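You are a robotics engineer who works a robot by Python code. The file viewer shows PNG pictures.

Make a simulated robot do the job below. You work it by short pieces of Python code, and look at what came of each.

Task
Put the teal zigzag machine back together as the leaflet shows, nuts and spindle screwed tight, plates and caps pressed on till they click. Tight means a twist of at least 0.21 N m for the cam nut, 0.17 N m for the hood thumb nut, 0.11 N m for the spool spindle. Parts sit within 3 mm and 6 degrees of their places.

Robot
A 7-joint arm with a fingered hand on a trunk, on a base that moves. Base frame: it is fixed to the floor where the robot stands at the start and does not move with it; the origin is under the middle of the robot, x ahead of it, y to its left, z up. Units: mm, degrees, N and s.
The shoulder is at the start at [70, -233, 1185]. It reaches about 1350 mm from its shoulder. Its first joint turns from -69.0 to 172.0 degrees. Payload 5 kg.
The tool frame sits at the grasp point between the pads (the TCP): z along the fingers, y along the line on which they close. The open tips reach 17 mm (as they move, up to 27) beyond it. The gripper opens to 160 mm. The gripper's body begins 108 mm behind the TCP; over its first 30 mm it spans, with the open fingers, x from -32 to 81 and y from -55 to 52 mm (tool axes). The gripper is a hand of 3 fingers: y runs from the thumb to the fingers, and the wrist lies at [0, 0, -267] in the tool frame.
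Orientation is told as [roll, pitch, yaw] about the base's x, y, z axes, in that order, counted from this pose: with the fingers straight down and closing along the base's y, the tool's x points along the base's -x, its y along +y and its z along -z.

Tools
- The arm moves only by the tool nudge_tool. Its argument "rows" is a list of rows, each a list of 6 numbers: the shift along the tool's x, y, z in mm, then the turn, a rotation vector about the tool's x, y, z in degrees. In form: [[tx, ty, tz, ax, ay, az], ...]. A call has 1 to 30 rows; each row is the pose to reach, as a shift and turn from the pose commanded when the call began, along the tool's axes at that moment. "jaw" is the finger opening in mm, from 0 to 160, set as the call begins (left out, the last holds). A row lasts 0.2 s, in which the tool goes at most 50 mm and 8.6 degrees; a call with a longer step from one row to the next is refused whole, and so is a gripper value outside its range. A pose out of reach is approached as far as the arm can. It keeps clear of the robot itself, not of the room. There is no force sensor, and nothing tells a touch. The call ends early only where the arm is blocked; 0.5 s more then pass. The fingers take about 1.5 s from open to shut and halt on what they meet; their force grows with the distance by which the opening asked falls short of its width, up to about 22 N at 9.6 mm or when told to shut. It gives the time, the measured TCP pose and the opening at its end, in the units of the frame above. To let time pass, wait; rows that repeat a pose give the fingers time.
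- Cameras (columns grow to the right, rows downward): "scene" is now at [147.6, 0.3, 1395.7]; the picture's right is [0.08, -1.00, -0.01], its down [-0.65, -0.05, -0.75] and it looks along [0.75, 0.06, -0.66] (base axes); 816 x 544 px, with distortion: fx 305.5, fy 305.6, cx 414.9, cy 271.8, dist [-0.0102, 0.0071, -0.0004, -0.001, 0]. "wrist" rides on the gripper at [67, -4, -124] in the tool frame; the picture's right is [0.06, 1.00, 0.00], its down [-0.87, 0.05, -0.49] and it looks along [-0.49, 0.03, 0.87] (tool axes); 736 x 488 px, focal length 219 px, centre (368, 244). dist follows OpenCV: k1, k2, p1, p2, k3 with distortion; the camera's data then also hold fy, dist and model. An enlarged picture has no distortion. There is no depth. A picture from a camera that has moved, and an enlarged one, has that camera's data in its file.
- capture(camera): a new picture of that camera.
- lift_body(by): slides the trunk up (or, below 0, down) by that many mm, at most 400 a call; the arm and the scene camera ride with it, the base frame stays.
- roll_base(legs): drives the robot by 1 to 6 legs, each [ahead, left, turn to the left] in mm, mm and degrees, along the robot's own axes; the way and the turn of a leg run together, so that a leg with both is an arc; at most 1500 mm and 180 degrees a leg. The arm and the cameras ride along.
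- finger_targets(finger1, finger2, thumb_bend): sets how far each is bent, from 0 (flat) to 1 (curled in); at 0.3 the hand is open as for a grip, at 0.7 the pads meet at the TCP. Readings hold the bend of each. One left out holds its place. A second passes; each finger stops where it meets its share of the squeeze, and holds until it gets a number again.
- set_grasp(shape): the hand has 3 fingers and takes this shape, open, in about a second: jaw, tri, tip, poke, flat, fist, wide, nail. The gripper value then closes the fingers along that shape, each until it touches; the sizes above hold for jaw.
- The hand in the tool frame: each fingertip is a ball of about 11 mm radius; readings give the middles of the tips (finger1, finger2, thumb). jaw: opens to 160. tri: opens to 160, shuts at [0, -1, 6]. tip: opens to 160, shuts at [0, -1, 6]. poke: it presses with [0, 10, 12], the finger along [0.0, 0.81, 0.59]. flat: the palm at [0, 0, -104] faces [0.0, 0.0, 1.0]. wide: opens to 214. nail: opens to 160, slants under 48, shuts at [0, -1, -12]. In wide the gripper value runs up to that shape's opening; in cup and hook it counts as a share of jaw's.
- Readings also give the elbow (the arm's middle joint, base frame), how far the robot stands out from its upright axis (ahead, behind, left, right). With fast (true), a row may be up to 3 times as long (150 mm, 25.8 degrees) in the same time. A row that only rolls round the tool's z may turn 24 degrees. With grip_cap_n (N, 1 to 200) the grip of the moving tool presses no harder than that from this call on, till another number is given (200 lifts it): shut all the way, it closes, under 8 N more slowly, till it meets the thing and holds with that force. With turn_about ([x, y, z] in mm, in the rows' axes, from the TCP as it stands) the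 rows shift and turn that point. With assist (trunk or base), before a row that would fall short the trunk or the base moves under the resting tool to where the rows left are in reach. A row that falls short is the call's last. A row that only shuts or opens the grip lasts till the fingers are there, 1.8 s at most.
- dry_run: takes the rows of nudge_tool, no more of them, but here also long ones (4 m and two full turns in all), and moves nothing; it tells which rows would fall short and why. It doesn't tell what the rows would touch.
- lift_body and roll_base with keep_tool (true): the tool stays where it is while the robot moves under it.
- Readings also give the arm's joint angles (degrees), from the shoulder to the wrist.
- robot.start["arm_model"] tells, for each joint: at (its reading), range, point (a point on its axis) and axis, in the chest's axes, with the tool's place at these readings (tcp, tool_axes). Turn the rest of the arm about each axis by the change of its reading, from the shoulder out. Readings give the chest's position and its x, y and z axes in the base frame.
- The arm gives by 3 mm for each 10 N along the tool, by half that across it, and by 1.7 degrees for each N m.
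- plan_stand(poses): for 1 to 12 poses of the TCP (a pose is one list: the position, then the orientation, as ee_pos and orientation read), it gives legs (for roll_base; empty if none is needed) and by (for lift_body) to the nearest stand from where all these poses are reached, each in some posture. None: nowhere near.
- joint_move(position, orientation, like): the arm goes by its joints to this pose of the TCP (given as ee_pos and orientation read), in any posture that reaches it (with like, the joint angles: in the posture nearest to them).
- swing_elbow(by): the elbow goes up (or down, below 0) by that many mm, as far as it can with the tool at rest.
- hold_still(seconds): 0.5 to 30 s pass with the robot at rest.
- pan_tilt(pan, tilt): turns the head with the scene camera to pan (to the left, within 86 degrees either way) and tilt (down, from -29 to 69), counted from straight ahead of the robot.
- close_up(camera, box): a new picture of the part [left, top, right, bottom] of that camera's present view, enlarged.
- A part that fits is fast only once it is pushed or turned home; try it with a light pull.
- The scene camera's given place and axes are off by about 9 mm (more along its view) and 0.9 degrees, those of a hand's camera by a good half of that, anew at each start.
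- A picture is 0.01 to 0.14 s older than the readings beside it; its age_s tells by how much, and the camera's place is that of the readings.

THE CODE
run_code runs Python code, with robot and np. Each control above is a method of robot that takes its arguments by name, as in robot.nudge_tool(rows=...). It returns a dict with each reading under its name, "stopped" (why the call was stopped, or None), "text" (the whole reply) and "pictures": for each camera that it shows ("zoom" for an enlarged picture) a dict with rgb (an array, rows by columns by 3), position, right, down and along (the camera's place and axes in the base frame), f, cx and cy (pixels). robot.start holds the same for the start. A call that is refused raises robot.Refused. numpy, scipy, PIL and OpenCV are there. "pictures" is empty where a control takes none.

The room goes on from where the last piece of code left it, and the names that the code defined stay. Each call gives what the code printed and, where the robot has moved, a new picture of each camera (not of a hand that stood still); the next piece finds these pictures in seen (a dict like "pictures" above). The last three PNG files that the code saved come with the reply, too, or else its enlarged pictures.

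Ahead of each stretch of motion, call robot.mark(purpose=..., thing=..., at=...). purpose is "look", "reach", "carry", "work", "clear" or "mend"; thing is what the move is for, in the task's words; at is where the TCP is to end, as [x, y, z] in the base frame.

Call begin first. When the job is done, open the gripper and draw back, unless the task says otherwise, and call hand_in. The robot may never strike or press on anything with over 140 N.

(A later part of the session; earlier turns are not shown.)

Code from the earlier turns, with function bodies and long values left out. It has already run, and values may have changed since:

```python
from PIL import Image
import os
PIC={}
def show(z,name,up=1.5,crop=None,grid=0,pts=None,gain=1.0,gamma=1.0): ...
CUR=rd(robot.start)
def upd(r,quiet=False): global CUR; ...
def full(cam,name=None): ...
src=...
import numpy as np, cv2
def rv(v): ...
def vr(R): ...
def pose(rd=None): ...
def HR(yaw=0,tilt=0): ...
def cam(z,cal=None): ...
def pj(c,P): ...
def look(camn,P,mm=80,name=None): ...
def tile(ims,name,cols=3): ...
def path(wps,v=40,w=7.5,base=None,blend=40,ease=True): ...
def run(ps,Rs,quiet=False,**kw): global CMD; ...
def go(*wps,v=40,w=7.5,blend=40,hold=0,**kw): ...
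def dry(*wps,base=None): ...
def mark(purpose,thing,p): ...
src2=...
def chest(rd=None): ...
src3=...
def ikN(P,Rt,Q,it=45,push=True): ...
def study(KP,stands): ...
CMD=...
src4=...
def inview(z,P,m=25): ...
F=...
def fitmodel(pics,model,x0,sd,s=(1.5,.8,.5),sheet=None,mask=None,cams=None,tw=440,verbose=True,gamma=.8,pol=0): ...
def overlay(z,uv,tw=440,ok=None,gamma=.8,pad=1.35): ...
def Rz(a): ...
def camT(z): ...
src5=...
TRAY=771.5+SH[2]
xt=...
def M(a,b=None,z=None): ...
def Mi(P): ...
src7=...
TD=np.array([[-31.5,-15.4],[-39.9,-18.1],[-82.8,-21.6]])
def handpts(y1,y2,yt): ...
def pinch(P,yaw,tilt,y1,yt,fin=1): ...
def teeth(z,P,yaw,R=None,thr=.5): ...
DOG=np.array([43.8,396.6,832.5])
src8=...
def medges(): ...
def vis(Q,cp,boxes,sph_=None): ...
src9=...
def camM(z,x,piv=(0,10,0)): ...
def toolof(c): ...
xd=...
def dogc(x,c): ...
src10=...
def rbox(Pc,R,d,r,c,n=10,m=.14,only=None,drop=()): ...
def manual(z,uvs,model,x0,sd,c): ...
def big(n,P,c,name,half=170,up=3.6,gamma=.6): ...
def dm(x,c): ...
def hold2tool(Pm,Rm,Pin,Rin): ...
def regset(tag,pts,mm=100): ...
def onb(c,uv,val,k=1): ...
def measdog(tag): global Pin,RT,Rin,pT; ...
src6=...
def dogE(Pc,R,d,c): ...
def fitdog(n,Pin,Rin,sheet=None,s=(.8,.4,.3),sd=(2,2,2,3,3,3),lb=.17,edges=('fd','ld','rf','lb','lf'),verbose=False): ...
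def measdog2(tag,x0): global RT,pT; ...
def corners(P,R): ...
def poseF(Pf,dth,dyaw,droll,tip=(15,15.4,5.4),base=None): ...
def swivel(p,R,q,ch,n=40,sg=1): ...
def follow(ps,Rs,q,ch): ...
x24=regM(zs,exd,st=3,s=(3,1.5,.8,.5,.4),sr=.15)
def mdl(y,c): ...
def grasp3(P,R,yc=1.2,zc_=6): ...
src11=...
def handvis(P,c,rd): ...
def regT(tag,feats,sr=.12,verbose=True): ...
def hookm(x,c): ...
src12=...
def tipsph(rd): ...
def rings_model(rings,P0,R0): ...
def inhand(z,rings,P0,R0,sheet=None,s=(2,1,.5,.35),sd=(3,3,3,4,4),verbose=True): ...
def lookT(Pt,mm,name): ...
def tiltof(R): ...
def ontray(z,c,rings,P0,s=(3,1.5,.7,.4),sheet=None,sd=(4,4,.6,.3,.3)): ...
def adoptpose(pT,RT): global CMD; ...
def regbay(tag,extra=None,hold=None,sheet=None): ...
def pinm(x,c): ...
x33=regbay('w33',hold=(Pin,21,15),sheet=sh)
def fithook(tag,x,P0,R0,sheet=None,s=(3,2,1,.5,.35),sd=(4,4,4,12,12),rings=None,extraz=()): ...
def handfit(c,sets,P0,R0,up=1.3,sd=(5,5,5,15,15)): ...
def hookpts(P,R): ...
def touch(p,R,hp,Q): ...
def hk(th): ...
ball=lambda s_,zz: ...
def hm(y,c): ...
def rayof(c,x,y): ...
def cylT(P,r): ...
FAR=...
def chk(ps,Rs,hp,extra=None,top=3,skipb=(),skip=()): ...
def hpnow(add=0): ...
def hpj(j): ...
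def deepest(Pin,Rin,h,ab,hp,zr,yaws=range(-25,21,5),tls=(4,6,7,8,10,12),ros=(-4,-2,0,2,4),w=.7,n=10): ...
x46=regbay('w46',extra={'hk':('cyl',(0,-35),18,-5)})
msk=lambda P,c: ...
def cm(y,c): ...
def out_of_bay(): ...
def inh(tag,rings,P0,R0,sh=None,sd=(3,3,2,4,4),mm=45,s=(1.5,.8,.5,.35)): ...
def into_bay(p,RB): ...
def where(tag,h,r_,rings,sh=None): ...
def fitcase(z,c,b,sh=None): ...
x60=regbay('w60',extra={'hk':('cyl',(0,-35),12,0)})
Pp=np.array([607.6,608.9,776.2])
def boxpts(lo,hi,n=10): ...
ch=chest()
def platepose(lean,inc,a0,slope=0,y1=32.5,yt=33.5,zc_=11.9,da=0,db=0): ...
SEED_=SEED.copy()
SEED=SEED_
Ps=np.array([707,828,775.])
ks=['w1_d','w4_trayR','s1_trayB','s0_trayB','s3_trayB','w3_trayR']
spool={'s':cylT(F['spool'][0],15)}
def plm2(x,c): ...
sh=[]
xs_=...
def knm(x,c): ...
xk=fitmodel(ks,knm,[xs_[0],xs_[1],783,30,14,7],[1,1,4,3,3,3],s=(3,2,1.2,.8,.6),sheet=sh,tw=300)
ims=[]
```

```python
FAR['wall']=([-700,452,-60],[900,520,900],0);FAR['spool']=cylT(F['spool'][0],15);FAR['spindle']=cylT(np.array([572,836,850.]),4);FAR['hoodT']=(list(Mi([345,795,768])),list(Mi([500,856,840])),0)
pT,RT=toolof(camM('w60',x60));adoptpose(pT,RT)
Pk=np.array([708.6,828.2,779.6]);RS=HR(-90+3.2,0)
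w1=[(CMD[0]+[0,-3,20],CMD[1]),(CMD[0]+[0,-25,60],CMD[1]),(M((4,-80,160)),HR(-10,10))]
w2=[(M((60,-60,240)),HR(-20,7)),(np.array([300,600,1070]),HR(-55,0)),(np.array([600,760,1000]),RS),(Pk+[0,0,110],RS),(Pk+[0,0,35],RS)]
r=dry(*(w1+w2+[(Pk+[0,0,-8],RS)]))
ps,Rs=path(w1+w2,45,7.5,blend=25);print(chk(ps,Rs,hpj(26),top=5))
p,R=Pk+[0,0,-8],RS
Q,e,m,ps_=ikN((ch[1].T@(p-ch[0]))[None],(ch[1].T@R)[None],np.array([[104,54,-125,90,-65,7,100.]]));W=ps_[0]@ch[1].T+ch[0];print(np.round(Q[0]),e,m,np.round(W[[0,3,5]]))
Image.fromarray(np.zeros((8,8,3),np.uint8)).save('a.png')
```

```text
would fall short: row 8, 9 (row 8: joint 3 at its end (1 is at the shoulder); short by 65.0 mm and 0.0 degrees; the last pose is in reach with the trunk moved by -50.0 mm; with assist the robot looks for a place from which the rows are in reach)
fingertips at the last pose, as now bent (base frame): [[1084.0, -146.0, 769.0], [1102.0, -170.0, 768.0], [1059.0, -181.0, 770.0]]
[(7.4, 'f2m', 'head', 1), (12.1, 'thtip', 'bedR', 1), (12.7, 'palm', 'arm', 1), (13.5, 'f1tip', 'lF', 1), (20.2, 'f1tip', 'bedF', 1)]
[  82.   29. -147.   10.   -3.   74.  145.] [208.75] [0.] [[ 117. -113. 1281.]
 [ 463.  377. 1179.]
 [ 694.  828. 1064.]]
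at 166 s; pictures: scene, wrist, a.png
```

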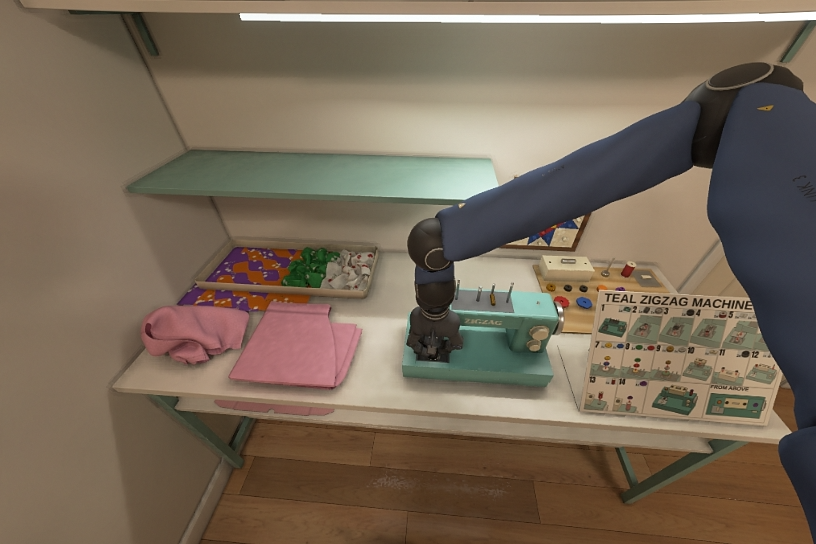

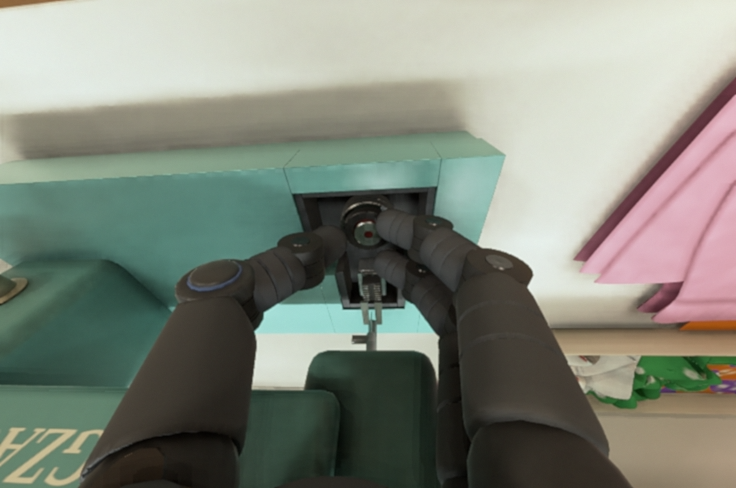

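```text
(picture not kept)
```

```python
KP={'bay':(M((0,-38,0)),HR(0,12)),'np45':pinch(M((0,23,11)),1,45,38,39),'npout':pinch(M((0,-50,25)),1,45,38,39),'cap':(M((-10,21,150)),HR(0,0)),'topC':(M((101,21,230)),HR(0,0)),'spin':(M((245,21,150)),HR(0,0)),
 'slide':(Pk+[0,0,-8],RS),'npT':pinch(Pp+[0,0,3.4],182.5,35,38,39),'washer':(np.array([726,689,787.]),HR(0,0)),'spool':(np.array([643,838,810.]),HR(0,0)),'red':(np.array([377,675,787.]),HR(0,0)),'hood':(np.array([423,824,830.]),HR(-90,0))}
SEED_=SEED.copy();SEED=np.array([[104,17,-118,122,-66,-11,108],[100,45,-125,80,-60,10,0.]])
st=[(u,v,h,zc_) for u in(-22,60,140,220) for v in(-180,-120,-60) for h in(-10,0,10,20) for zc_ in(1200,1280,1360)]
Q,m,ps_=study(KP,st);SEED=SEED_;mm_=m.max(2)
def leafclear(W):
    t=np.linspace(0,1,30)[:,None];P=np.vstack([W[0]+(W[3]-W[0])*t,W[3]+(W[5]-W[3])*t]);E=np.array([[u,478+(u-336)*.04,1017] for u in range(336,760,20)]);return np.linalg.norm(P[:,None]-E[None],axis=2).min()
o=[]
for i,s_ in enumerate(st):
    Rc=rv([0,0,90+s_[2]]);pc=np.array([s_[0],s_[1],s_[3]]);lc=min(leafclear(ps_[i,k,m[i,k].argmax()]@Rc.T+pc) for k in(6,7,8,9))
    o.append((round(mm_[i].min(),1),s_,round(lc),np.round(mm_[i])))
o.sort(key=lambda e:-e[0]);print(list(KP))
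for e in o[:25]: print(e)
print([e for e in o if e[1]==(-22,-180,0,1280)])
Image.fromarray(np.zeros((8,8,3),np.uint8)).save('a.png')
```

```text
['bay', 'np45', 'npout', 'cap', 'topC', 'spin', 'slide', 'npT', 'washer', 'spool', 'red', 'hood']
(np.float64(4.7), (220, -180, 20, 1360), 149, array([22.,  9.,  6., 25., 23., 19., 23.,  5., 22., 21., 23., 21.]))
(np.float64(3.4), (220, -180, 10, 1360), 149, array([22.,  9.,  3., 25., 25., 22., 22.,  4., 22., 21., 23., 21.]))
(np.float64(2.6), (140, -180, 20, 1360), 146, array([21.,  7.,  3., 24., 21., 17., 23.,  3., 22., 21., 22., 21.]))
(np.float64(2.1), (220, -120, 20, 1280), 137, array([23.,  8.,  2., 26., 21., 13., 18.,  2., 13., 16., 19., 18.]))
(np.float64(1.5), (140, -180, 10, 1360), 146, array([23., 10.,  5., 25., 24., 20., 21.,  1., 22., 20., 23., 21.]))
(np.float64(1.4), (220, -180, 10, 1280), 140, array([23., 11.,  4., 26., 26., 22., 19.,  1., 18., 18., 21., 19.]))
(np.float64(1.2), (220, -120, 20, 1360), 152, array([21.,  6.,  1., 25., 22., 14., 23.,  6., 21., 21., 22., 21.]))
(np.float64(0.9), (140, -120, 20, 1360), 148, array([21.,  3.,  1., 24., 16., 11., 23.,  4., 21., 21., 22., 20.]))
(np.float64(0.9), (220, -180, 20, 1280), 136, array([23., 10.,  8., 25., 22., 18., 18.,  1., 15., 17., 20., 18.]))
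(np.float64(0.5), (220, -120, 10, 1200), 132, array([21.,  6.,  1., 27., 27., 18., 16.,  1., 12., 15., 19., 17.]))
(np.float64(0.0), (60, -120, 10, 1280), 133, array([15.,  7.,  1., 23., 17., 13., 18.,  0., 16., 17., 19., 18.]))
(np.float64(0.0), (140, -120, 10, 1280), 136, array([21.,  8.,  0., 27., 21., 14., 19.,  1., 17., 17., 20., 19.]))
(np.float64(0.0), (140, -120, 20, 1280), 129, array([17.,  6.,  3., 24., 16.,  9., 18.,  0., 13., 16., 18., 17.]))
(np.float64(-0.3), (220, -180, 0, 1360), 147, array([15.,  7., -0., 16., 27., 25., 16.,  1., 23., 20., 24., 20.]))
(np.float64(-0.5), (140, -180, 20, 1280), 131, array([22.,  8.,  7., 23., 20., 15., 18., -1., 15., 16., 18., 17.]))
(np.float64(-0.7), (220, -180, 0, 1280), 140, array([15.,  6., -0., 17., 27., 25., 18., -1., 20., 17., 22., 19.]))
(np.float64(-1.0), (220, -120, 10, 1280), 143, array([21.,  5., -1., 27., 27., 18., 19.,  4., 17., 18., 21., 20.]))
(np.float64(-1.1), (60, -120, 0, 1280), 136, array([20.,  9., -0., 28., 22., 18., 18., -1., 18., 17., 21., 19.]))
(np.float64(-1.1), (140, -180, 10, 1280), 135, array([23., 11.,  7., 26., 24., 20., 18., -1., 18., 17., 21., 18.]))
(np.float64(-1.3), (140, -120, 10, 1360), 148, array([22.,  6., -1., 26., 21., 16., 23.,  5., 22., 21., 23., 21.]))
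(np.float64(-1.4), (60, -120, 10, 1360), 146, array([20.,  4., -1., 25., 17., 14., 22.,  3., 22., 21., 23., 21.]))
(np.float64(-1.7), (140, -120, 0, 1200), 130, array([20.,  6., -0., 25., 28., 20., 16., -2., 15., 15., 20., 18.]))
(np.float64(-2.3), (60, -180, 10, 1360), 143, array([22.,  9.,  3., 24., 22., 18., -1., -2., 22., 17., 23., 20.]))
(np.float64(-3.0), (140, -120, 0, 1280), 139, array([19.,  4., -3., 24., 27., 20., 19.,  2., 19., 18., 22., 20.]))
(np.float64(-3.0), (220, -60, 20, 1200), 116, array([16.,  5., -1., 25., 17.,  5., 11., -3.,  1., 10., 15., 14.]))
[(np.float64(-63.1), (-22, -180, 0, 1280), 101, array([ 21.,  14.,   8.,  25.,  22.,  18., -43., -63.,  17., -33.,  21.,  17.]))]
at 166 s; pictures: a.png
```

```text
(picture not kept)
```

```python
z=look('wrist',M((0,23,0)),40,'w60_d')
ims=[]
for k,x_ in(('w60_d',x60),('w24_r2',x24),('w33_r2',x33),('w46_r2',x46)):
    zz=PIC[k];cc=camM(zz,x_);im=overlay(zz,pj(cc,M(np.array([[a,b,0] for a in(-8,8) for b in(12.4,34.4)]))),700,pad=1.7,gamma=.7);cv2.putText(im,k+str(np.round(Mi(cc['position']))),(2,12),0,.45,(255,255,0),1);ims.append(im)
for k in('w6_a','w7_a'):
    ims.append(cv2.resize(PIC[k]['rgb'],(700,464)))
tile(ims,'a.png',3)
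for s_ in (src,src2,src3,src4,src5,src6,src7,src8,src9,src10,src11,src12):
    pass
print(DOG if 'DOG' in globals() else None,xd,xt,TD if False else '',teeth if not callable(teeth) else '')
```

```text
[ 43.8 396.6 832.5] [ 45.95 396.43  10.78  15.55  21.37   9.33] [537.61 601.99 784.48   2.24   4.93   2.95   4.22   1.48]
at 166 s; pictures: none, as the robot has not moved
```

View a.png

```text
The path a.png is not an absolute path, it should start with `/`. Maybe you meant /a.png?
```

```python
tile(ims,'c.png',3);print(os.getcwd(),len(ims))
```

```text
/workdir/runs/start0 6
at 166 s; pictures: none, as the robot has not moved
```

```python
tile([cv2.resize(i,None,fx=.88,fy=.88,interpolation=cv2.INTER_AREA) for i in ims],'a.png',3)
```

```text
at 166 s; pictures: a.png
```

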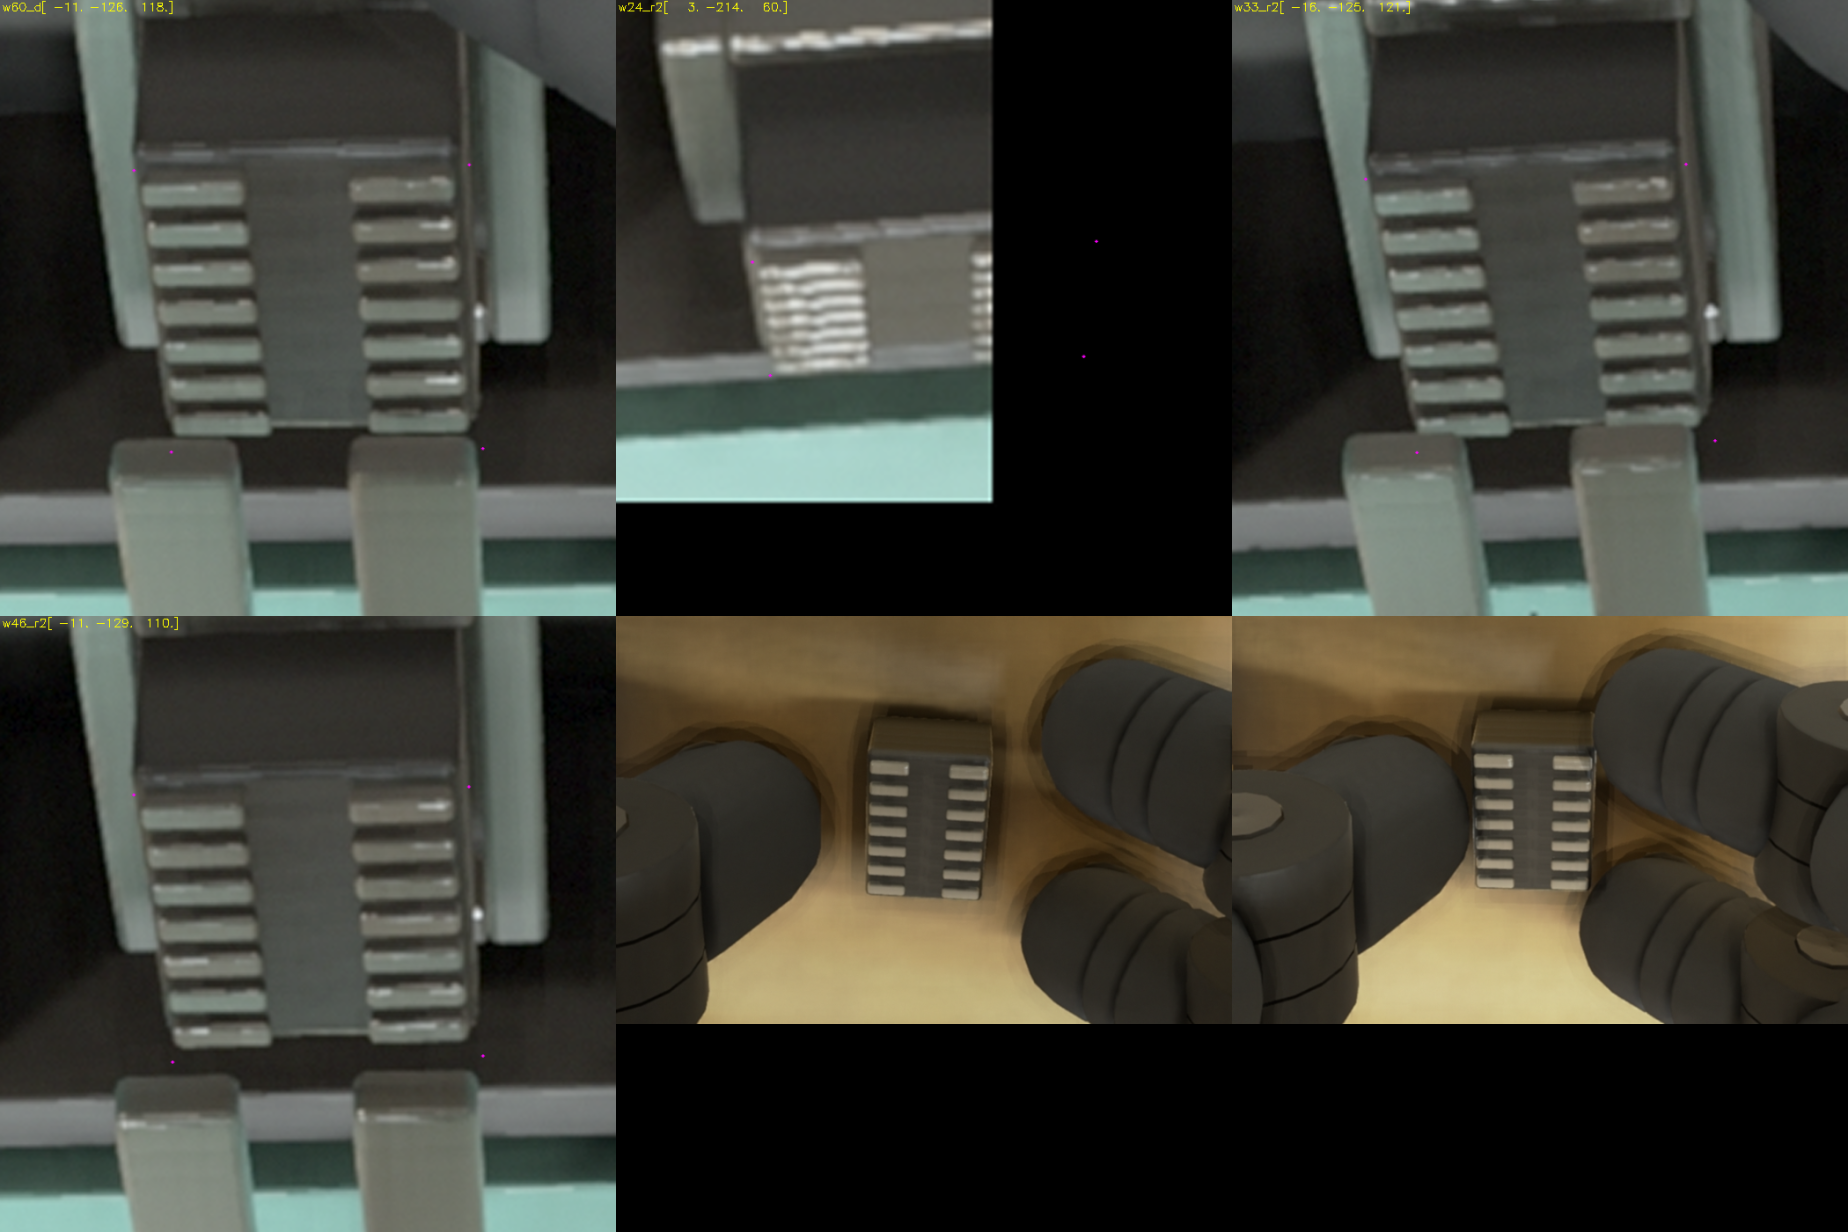

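```python
w1=[(CMD[0]+[0,-3,20],CMD[1]),(CMD[0]+[0,-25,60],CMD[1]),(M((4,-90,190)),HR(-15,10))]
mark('clear','bobbin',w1[-1][0]);go(*w1,v=40,blend=20)
mark('reach','slide plate',Pk)
upd(robot.set_grasp(shape='nail'))
upd(robot.roll_base(legs=[[-10,-162,10]]));adoptpose(*pose())
print(chest()[0],CUR['robot x, y, heading'],Mi(CMD[0]),CUR['bend'])
w2=[(CMD[0]+[30,15,65],HR(-20,7)),(np.array([300,600,1075]),HR(-50,0)),(np.array([600,760,1000]),RS),(Pk+[0,0,110],RS),(Pk+[0,0,35],RS)]
r=dry(*(w2+[(Pk+[0,0,-8],RS)]))
ps,Rs=path(w2,45,7.5,blend=25);print(chk(ps,Rs,hpj(160),top=3),chk(ps,Rs,hpj(26),top=3))
Image.fromarray(np.zeros((8,8,3),np.uint8)).save('a.png')
```

```text
t 167.4 stop None T [ -22.13  369.01 1011.9 ] ori [0.2, -10.1, 16.7] w 16.7 tips [[14.8, 19.3, 6.0], [-15.4, 20.9, 7.5], [0.1, -20.5, 5.1]] q [120.2, 17.7, -110.5, 132.1, -69.3, 6.0, 126.5] elb [ 347.37  359.48 1544.9 ]
  err [-0.51 -1.86  0.54] [0.15 0.16 0.13]
t 168.3 stop None T [ -22.13  369.01 1011.7 ] ori [0.1, -10.1, 16.7] w 150.6 tips [[14.7, 89.4, 7.4], [-15.4, 87.1, 6.5], [-0.5, -90.4, 4.7]] q [120.2, 17.7, -110.5, 132.1, -69.4, 6.0, 126.5] elb [ 347.37  359.48 1544.9 ]
t 170.3 stop None T [  47.96  368.04 1012.2 ] ori [0.2, -10.1, 26.6] w 160.1 tips [[15.2, 90.4, 6.0], [-15.3, 91.6, 5.4], [0.0, -92.0, 4.8]] q [120.2, 17.8, -110.5, 132.1, -69.4, 6.1, 126.4] elb [ 410.55  423.82 1547.  ]
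[ 142.3  -175.01 1280.6 ] [-84.2, -213.3, 41.6] [ 73.52 -94.03 190.84] [0.3, 0.3, 0.29]
every row is in reach
fingertips at the last pose, as now bent (base frame): [[1141.0, -108.0, 768.0], [1159.0, -132.0, 768.0], [1000.0, -223.0, 769.0]]
[(-5.1, 'f2tip', 'wall', 22), (41.2, 'thtip', 'leaf2', 8), (43.8, 'f2tip', 'postL', 4)] [(25.3, 'f2m', 'wall', 22), (25.4, 'f1tip', 'spool', 23), (38.6, 'f1tip', 'postR', 6)]
at 170 s; pictures: scene, wrist, a.png
```

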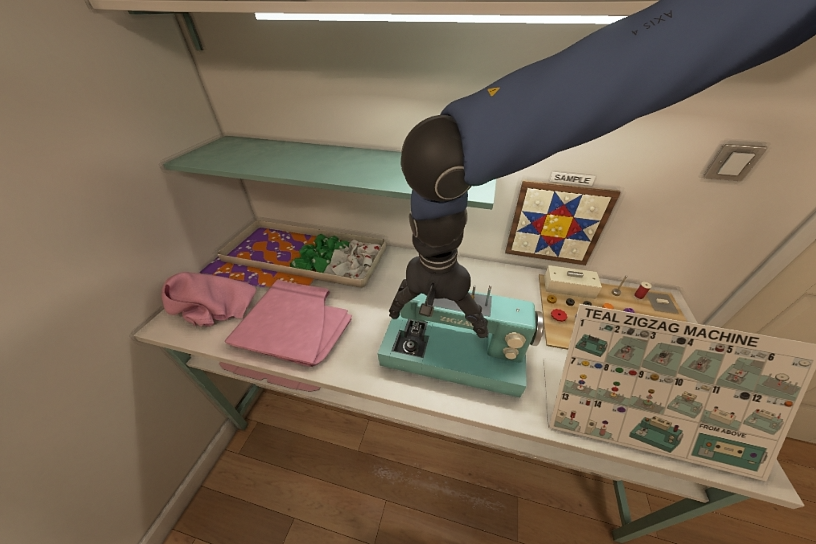

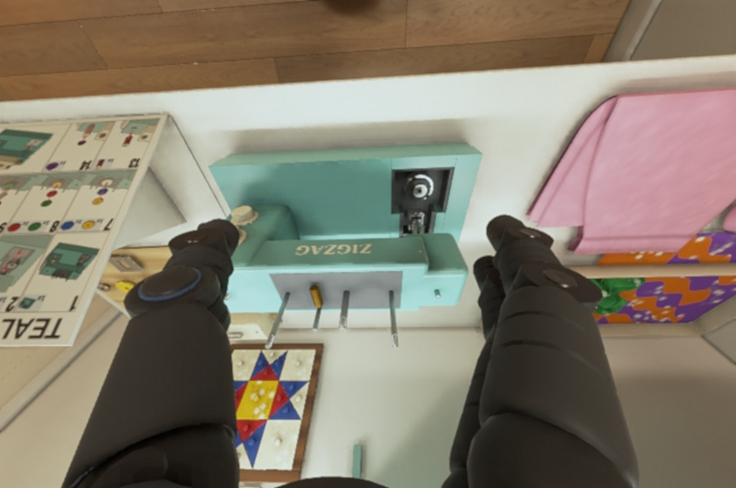

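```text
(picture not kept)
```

```python
x61=regbay('w61')
for nm,P in(('sl',(-12,21,140)),('pl',(50,21,170)),('pc',(101,21,160)),('pr',(171,21,170))): look('wrist',M(P),70,'w61_'+nm)
for nm,P in(('sl',(-12,21,140)),('pc',(110,21,160)),('sr',(245,21,140)),('bay',(0,-10,0))): look('scene',M(P),100,'s61_'+nm)
full('scene','s61')
mark('reach','slide plate',Pk);run(ps,Rs,jaw=26)
fx=regT('w62',[k for k in F if k!='bobbin']);pT,RT=toolof(fx('w62'));print(pT,CMD[0],vr(RT@CMD[1].T))
z=look('wrist',Pk+[0,0,10],130,'w62_a');show(z,'a.png',1.5,gamma=.8)
z=lookT([0,0,-5],80,'w62_b');show(z,'b.png',1.5,gamma=.6)
```

```text
fit [ 0.16  0.7   0.62  0.3  -0.22  0.07] inl ['252/286', '107/110', '105/109', '201/213']
t 176.1 stop None T [709.89 827.18 818.1 ] ori [0.1, -0.2, -55.2] w 26.9 tips [[16.2, 24.2, -12.0], [-15.4, 22.7, -12.2], [0.5, -25.8, -14.1]] q [96.1, 45.3, -127.3, 45.3, -67.9, 25.2, 100.6] elb [ 654.77  403.42 1304.2 ]
  err [ 1.29 -1.02  3.5 ] [ 0.11 -0.19  0.  ]
regT [-1.39  2.06  0.82  0.01  0.05 -0.06] [('yellow', 0.2), ('washer', 0.4), ('spool', 0.3)]
[710.2  827.77 818.05] [708.6 828.2 814.6] [ 0.18 -0.18 -0.13]
at 176 s; pictures: scene, wrist, a.png, b.png
```

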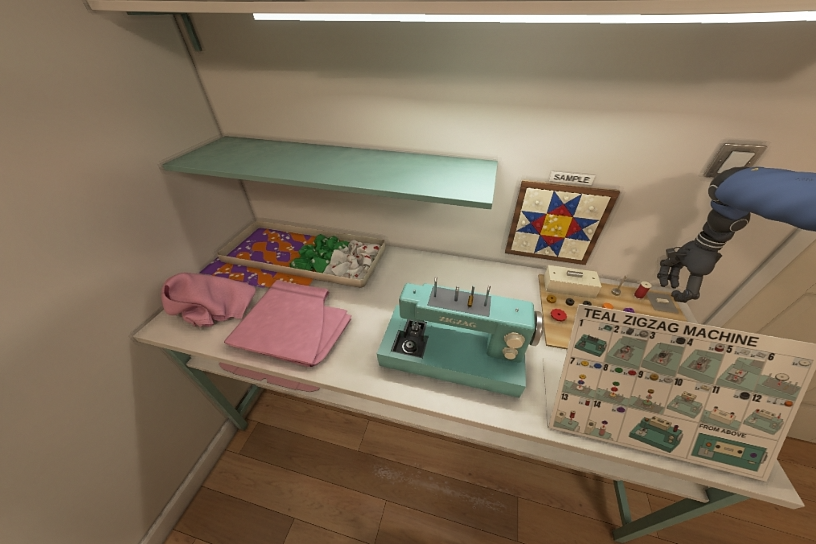

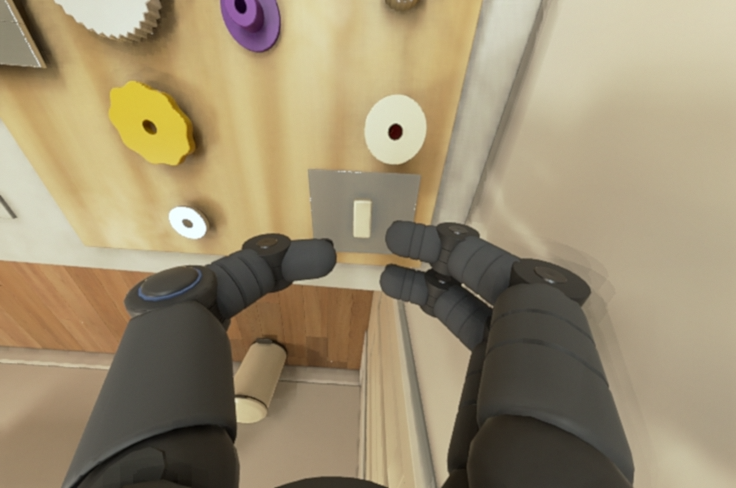

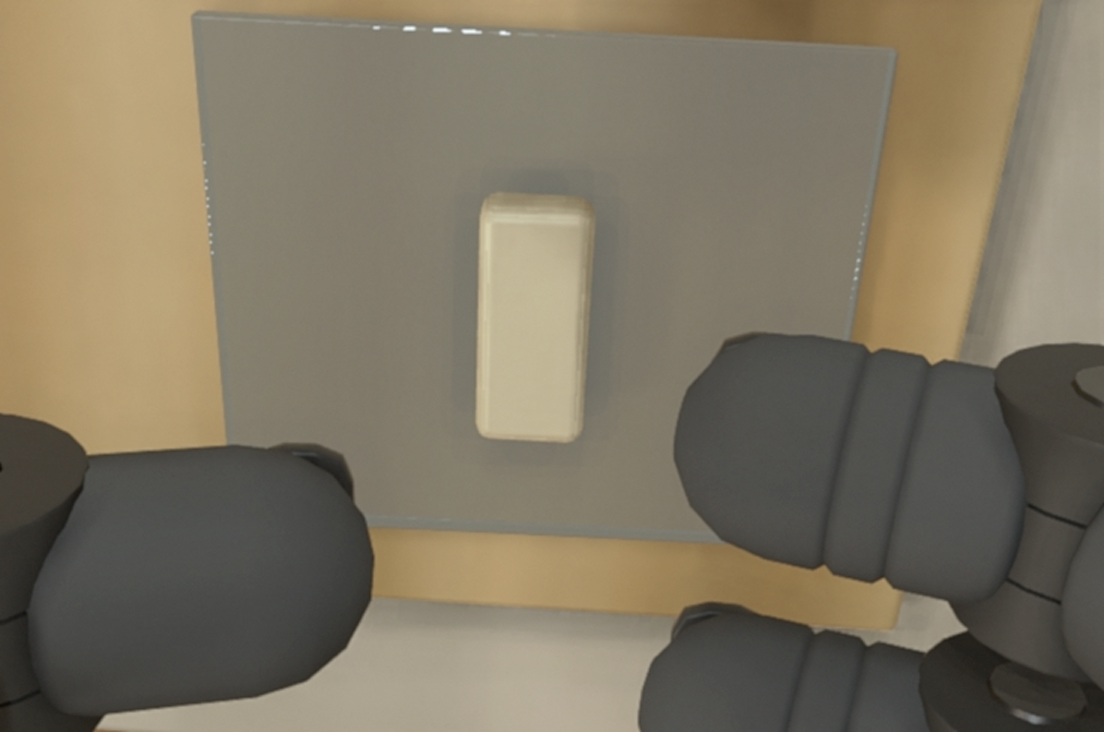

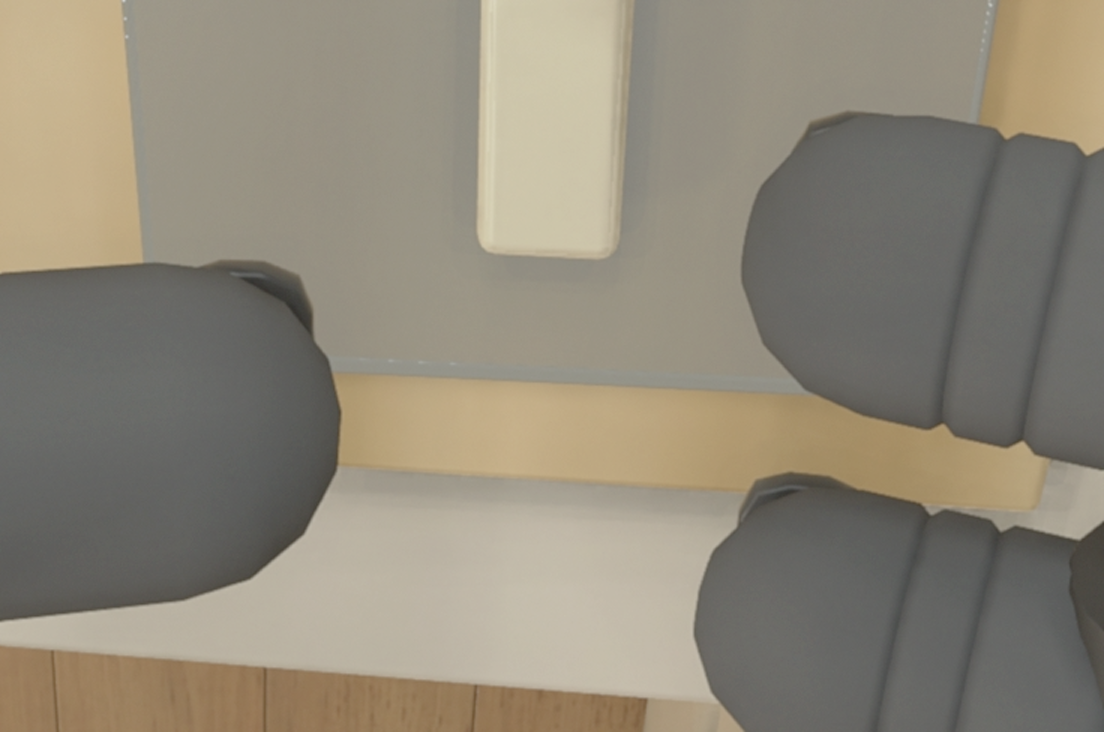

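```python
src17='''
def slm(P,R,c,knob=True):
    "P: centre of the plate's top face; R: x along the knob"
    L=rbox(P-R[:,2]*1.5,R,[70,84.2,3],.3,c.setdefault('c1',dict(position=c['position'])),n=16,m=.06)
    if knob: L+=rbox(P+R[:,2]*4,R,[32,14,8],1.5,c.setdefault('c2',dict(position=c['position'])),n=8,m=.18)
    return L
def nailpts(y1,y2,yt):
    S=[];Lb=[]
    def link(a,b,ra,rb,l,n=6):
        for t in np.linspace(0,1,n): S.append(np.r_[a+(b-a)*t,ra+(rb-ra)*t]);Lb.append(l)
    for x_,y,nm in((15,y1,'f1'),(-15,y2,'f2')):
        t=np.array([x_,y,-12.]);D=t+[0,25,-7];K=np.array([x_,58+(y-23)*.45,-54.])
        link(t,t,11,11,nm+'tip',1);link(t+(D-t)*.2,D,11,12.5,nm+'d');link(D,K,12.5,14,nm+'m');link(K,np.array([x_,36,-110.]),14,14,nm+'p',8)
    t=np.array([0,-yt,-14.]);D=t+[0,-24,-8];K=np.array([0,-58-(yt-25)*.4,-60.])
    link(t,t,12,12,'thtip',1);link(t+(D-t)*.2,D,12,13.5,'thd');link(D,K,13.5,17,'thm');link(K,np.array([0,-36,-115.]),17,18,'thp',8)
    S0,L0=handpts0(20,20,20);k=np.isin(L0,['palm','wrist','cam'])
    return np.vstack([np.array(S),S0[k]]),np.r_[np.array(Lb),L0[k]]
if 'handpts0' not in globals(): handpts0=handpts
def hprd(rd,add=0):
    tp=rd['fingertips'];return (nailpts if tp[0][2]<-4 else handpts0)(tp[0][1]+add,tp[1][1]+add,-tp[2][1]+add)
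def hpnow(add=0): return hprd(CUR,add)
def tipsph(rd): return hprd(rd)[0]
def handsph(rd):
    S=hprd(rd)[0];p,R=pose(rd);return np.c_[Mi(p+S[:,:3]@R.T),S[:,3]]
'''
exec(src17);open('lib17.py','w').write(src17)
z=PIC['w62_a'];c=fx(z);S_=handsph(CUR);sh=[]
y=fitmodel([z],lambda y,c:slm(np.array([y[0],y[1],771.6+y[3]]),Rz(y[2]),c),[708.4,828,3.3,0],[3,3,2,1],s=(3,1.5,.8,.5),cams=[c],sheet=sh,mask=lambda P,c:vis(Mi(P),Mi(c['position']),{},S_),tw=800)
S=hpnow()[0];zz=PIC['w62'];ct=camT(zz);show(zz,'b.png',1.5,pts=[pj(ct,S[:,:3])]);tile(sh,'a.png')
Psl=np.array([y[0],y[1],771.6]);ysl=y[2]
```

```text
fit [708.22 827.49   3.54  -1.04] inl ['115/127']
at 176 s; pictures: b.png, a.png
```

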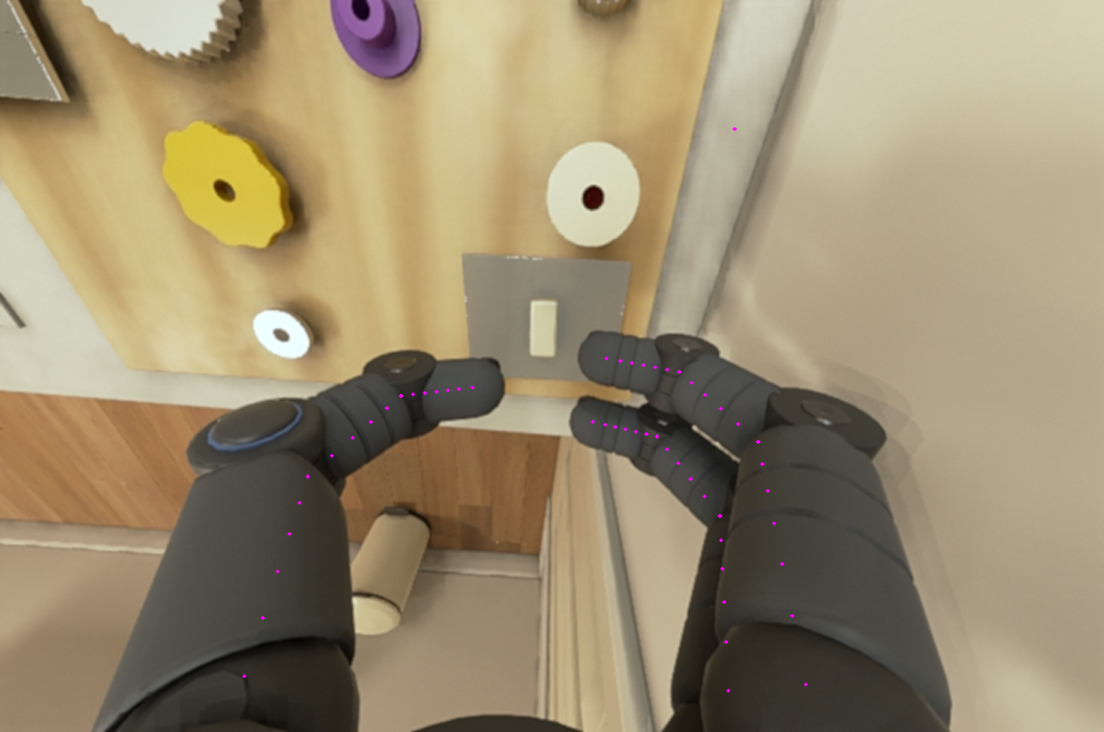

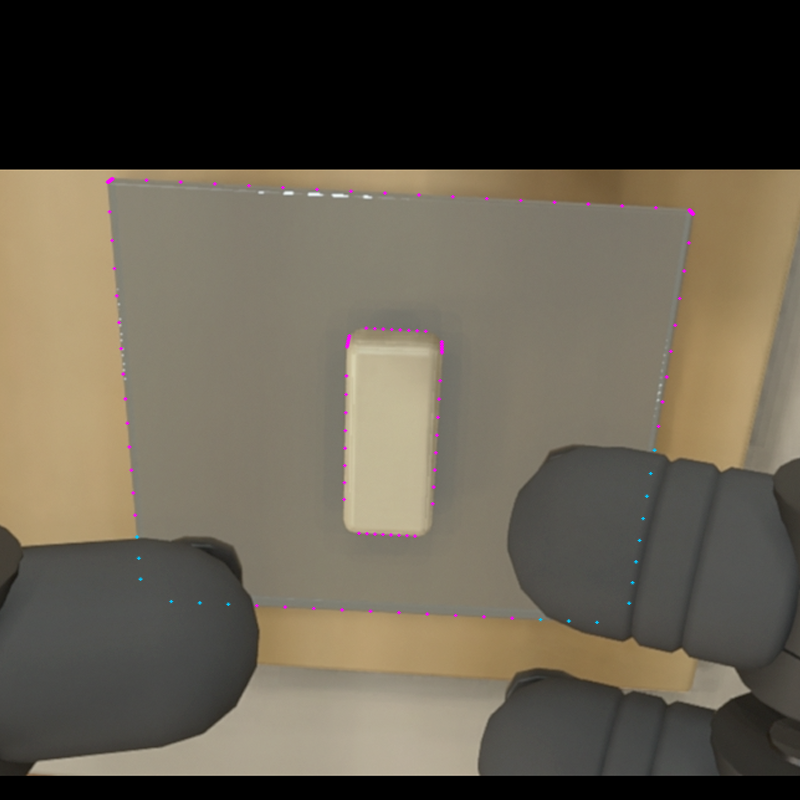

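```python
adoptpose(pT,RT);RS=HR(-90+ysl,0);pg=np.r_[(Psl-RS@np.array([0,-.5,0]))[:2],771.9]
mark('reach','slide plate',pg);go((pg+[0,0,15],RS),(pg,RS),v=12,blend=6)
def slin(tag,P0,R0,sh=None,sd=(2,2,2,1,1,2),s=(2,1,.6,.4)):
    z=lookT(P0,125,tag);c=camT(z);S=tipsph(z['rd'])
    y=fitmodel([z],lambda y,c:slm(P0+R0@y[:3],R0@rv(y[3:]),c),np.zeros(6),sd,s=s,cams=[c],sheet=sh,mask=lambda P,c:vis(P,c['position'],{},S),tw=800,verbose=False)
    P,R=P0+R0@y[:3],R0@rv(y[3:]);print(tag,'in hand',P,vr(Rsl0.T@R));return P,R
Rsl0=RS.T@Rz(ysl);sh=[];Pin,Rin=slin('w63_a',RS.T@(Psl-pg),Rsl0,sh);tile(sh,'a.png')
z=lookT([0,0,-5],60,'w63_b');show(z,'b.png',1.3,gamma=.6)
```

```text
t 177.6 stop None T [707.95 826.14 770.1 ] ori [-0.1, 0.0, -54.7] w 26.9 tips [[16.2, 24.2, -12.0], [-15.4, 22.7, -12.2], [0.5, -25.8, -14.1]] q [91.8, 44.3, -126.0, 43.1, -65.4, 25.1, 100.2] elb [ 648.22  408.99 1271.7 ]
  err [-0.24 -1.86 -1.8 ] [-0.1  -0.01  0.16]
w63_a in hand [-1.14  0.94  1.48] [ 2.26 -0.63  1.88]
at 178 s; pictures: scene, wrist, a.png, b.png
```

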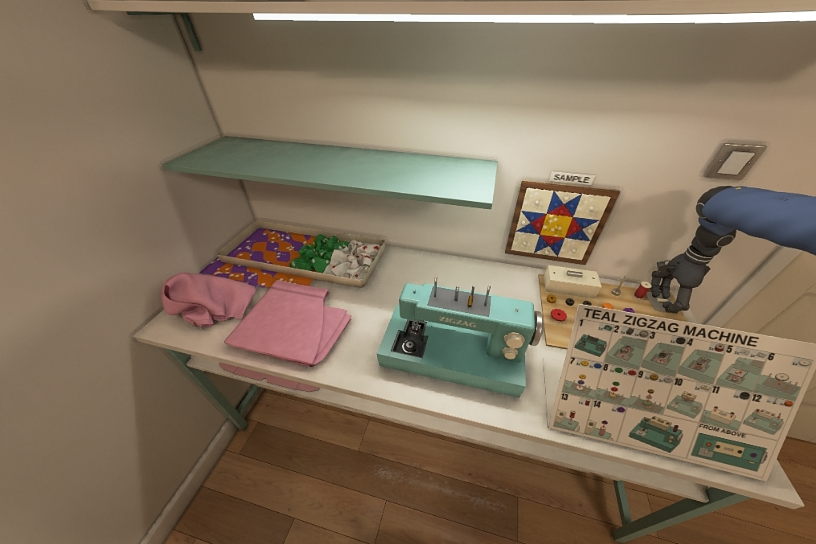

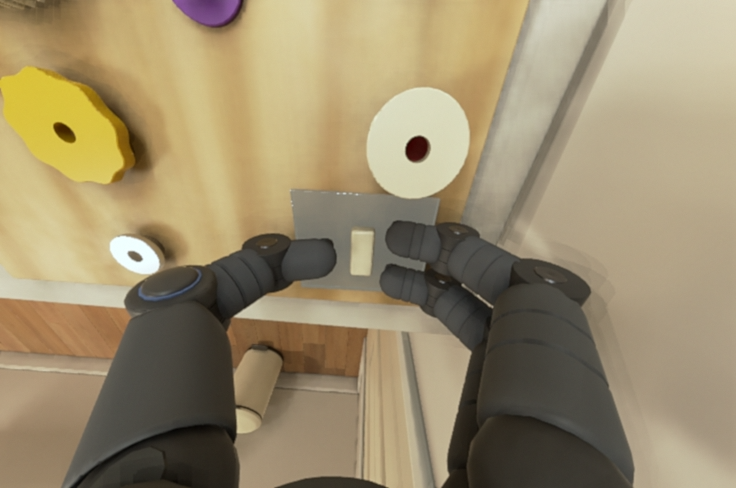

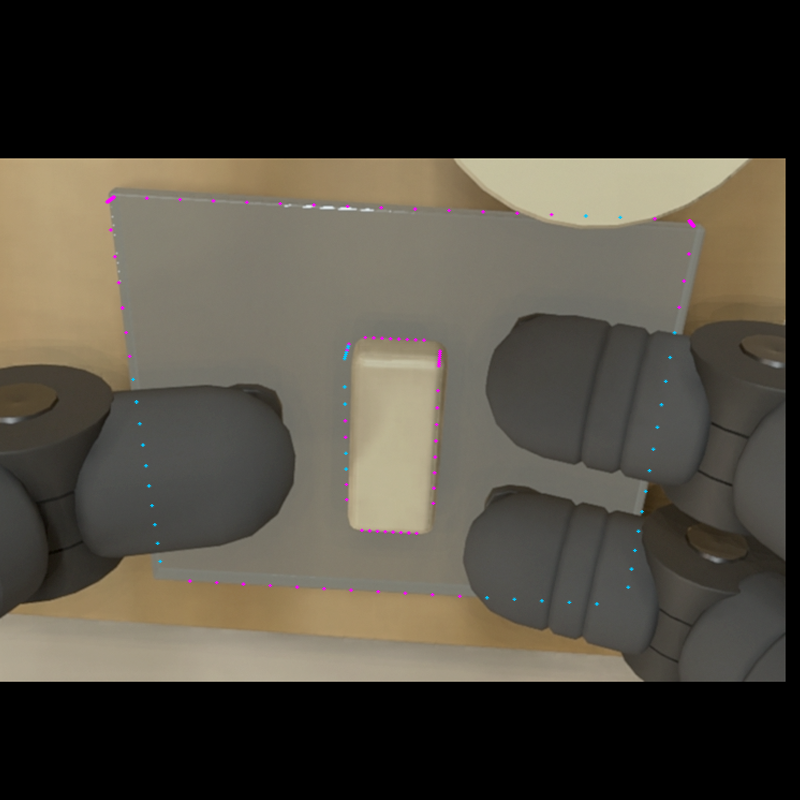

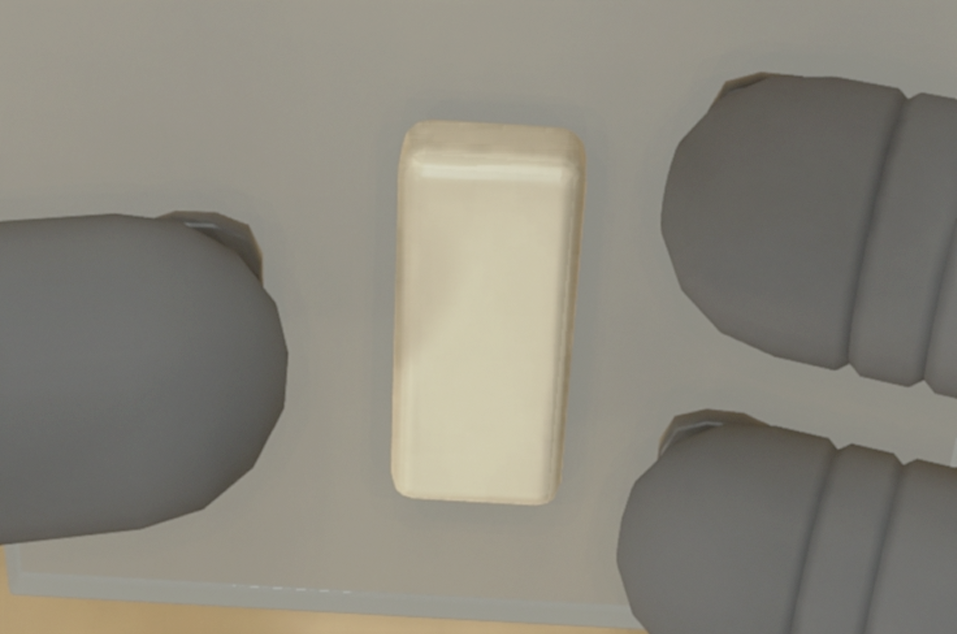

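```python
sh=[];Pin,Rin=slin('w63_a',np.array([0,1.5,-.5]),Rsl0,sh,sd=(2,2,2,.2,.2,1),s=(3,2,1,.6,.4));tile(sh,'a.png')
fx=regT('w63',[k for k in F if k!='bobbin']);pT,RT=toolof(fx('w63'));print(pT,RT.T@(Psl-pT))
```

```text
w63_a in hand [-0.2   1.43  0.09] [-0.07 -0.03 -0.04]
regT [-0.51  1.38  1.67 -0.02  0.08 -0.14] [('yellow', 0.6), ('washer', 1.3), ('spool', 0.4)]
[708.22 826.33 771.15] [-0.07  1.16 -0.45]
at 178 s; pictures: a.png
```

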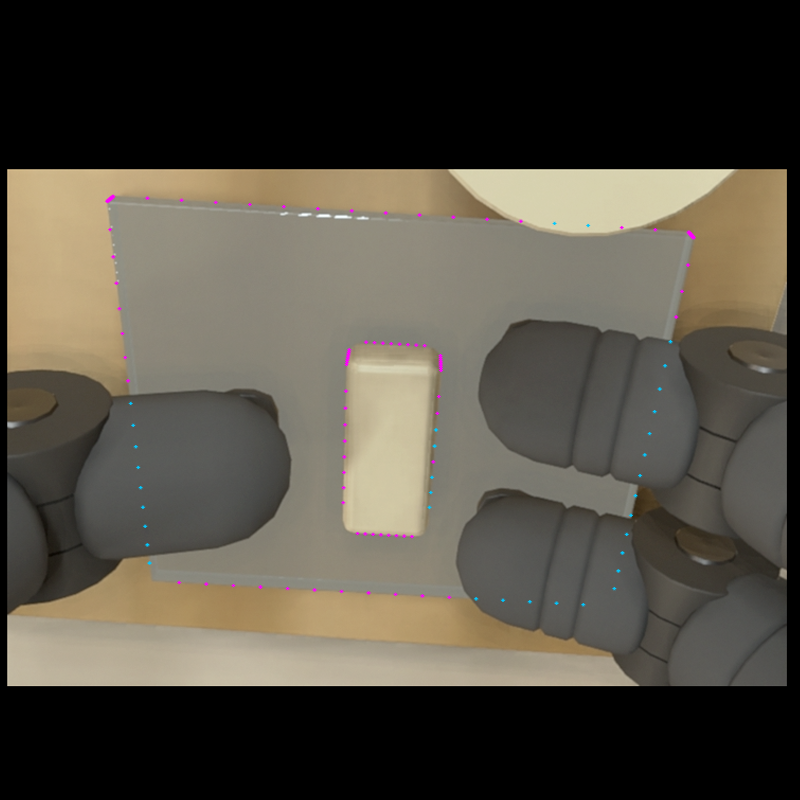

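```python
pg=CMD[0]+RS@np.array([-.1,1.8,.9]);mark('reach','slide plate',pg);go((pg,RS))
go((pg,RS),jaw=0,grip_cap_n=5,hold=2)
sh=[];Pin,Rin=slin('w64_a',np.array([0,-.3,-.7]),Rsl0,sh,sd=(2,2,2,.5,.5,2),s=(3,2,1,.6,.4));za=lookT([0,0,-5],60,'w64_b')
mark('carry','slide plate',M((0,-38,5)));go((pg+[0,0,10],RS),v=5,hold=2)
Pin,Rin=slin('w65_a',Pin,Rin,sh,sd=(2,2,2,3,3,2),s=(3,2,1,.6,.4));zb=lookT([0,0,-5],60,'w65_b');tile(sh+[za['rgb'],zb['rgb']],'a.png',2)
```

```text
t 178.3 stop None T [706.29 829.16 770.4 ] ori [-0.1, 0.0, -54.7] w 26.5 tips [[16.2, 24.2, -12.0], [-15.4, 22.7, -12.2], [0.5, -25.8, -14.1]] q [91.5, 43.9, -126.1, 42.1, -65.3, 25.6, 100.0] elb [ 643.57  410.79 1274.3 ]
  err [-1.89 -0.64 -0.6 ] [-0.1  -0.01  0.16]
t 179.6 stop None T [706.55 829.   770.3 ] ori [-0.1, 0.0, -54.7] w 10.5 tips [[14.4, 14.9, -12.2], [-15.0, 14.9, -11.6], [0.0, -18.0, -14.5]] q [91.5, 43.9, -126.1, 42.2, -65.3, 25.5, 100.0] elb [ 643.57  410.79 1274.3 ]
  err [-1.64 -0.8  -0.7 ] [-0.1  -0.01  0.16]
w64_a in hand [-0.61 -1.67 -1.13] [-0.44 -0.03  0.13]
t 180.5 stop None T [706.84 827.76 779.5 ] ori [-0.1, 0.0, -54.7] w 10.1 tips [[14.4, 14.9, -12.2], [-15.0, 14.9, -11.6], [0.0, -18.0, -14.5]] q [92.4, 44.2, -125.9, 42.8, -66.1, 25.2, 99.8] elb [ 647.34  410.81 1275.  ]
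  err [-1.34 -2.04 -1.5 ] [-0.1  -0.01  0.16]
w65_a in hand [-0.58 -1.66 -0.9 ] [ 0.37  0.03 -0.52]
at 181 s; pictures: scene, wrist, a.png
```

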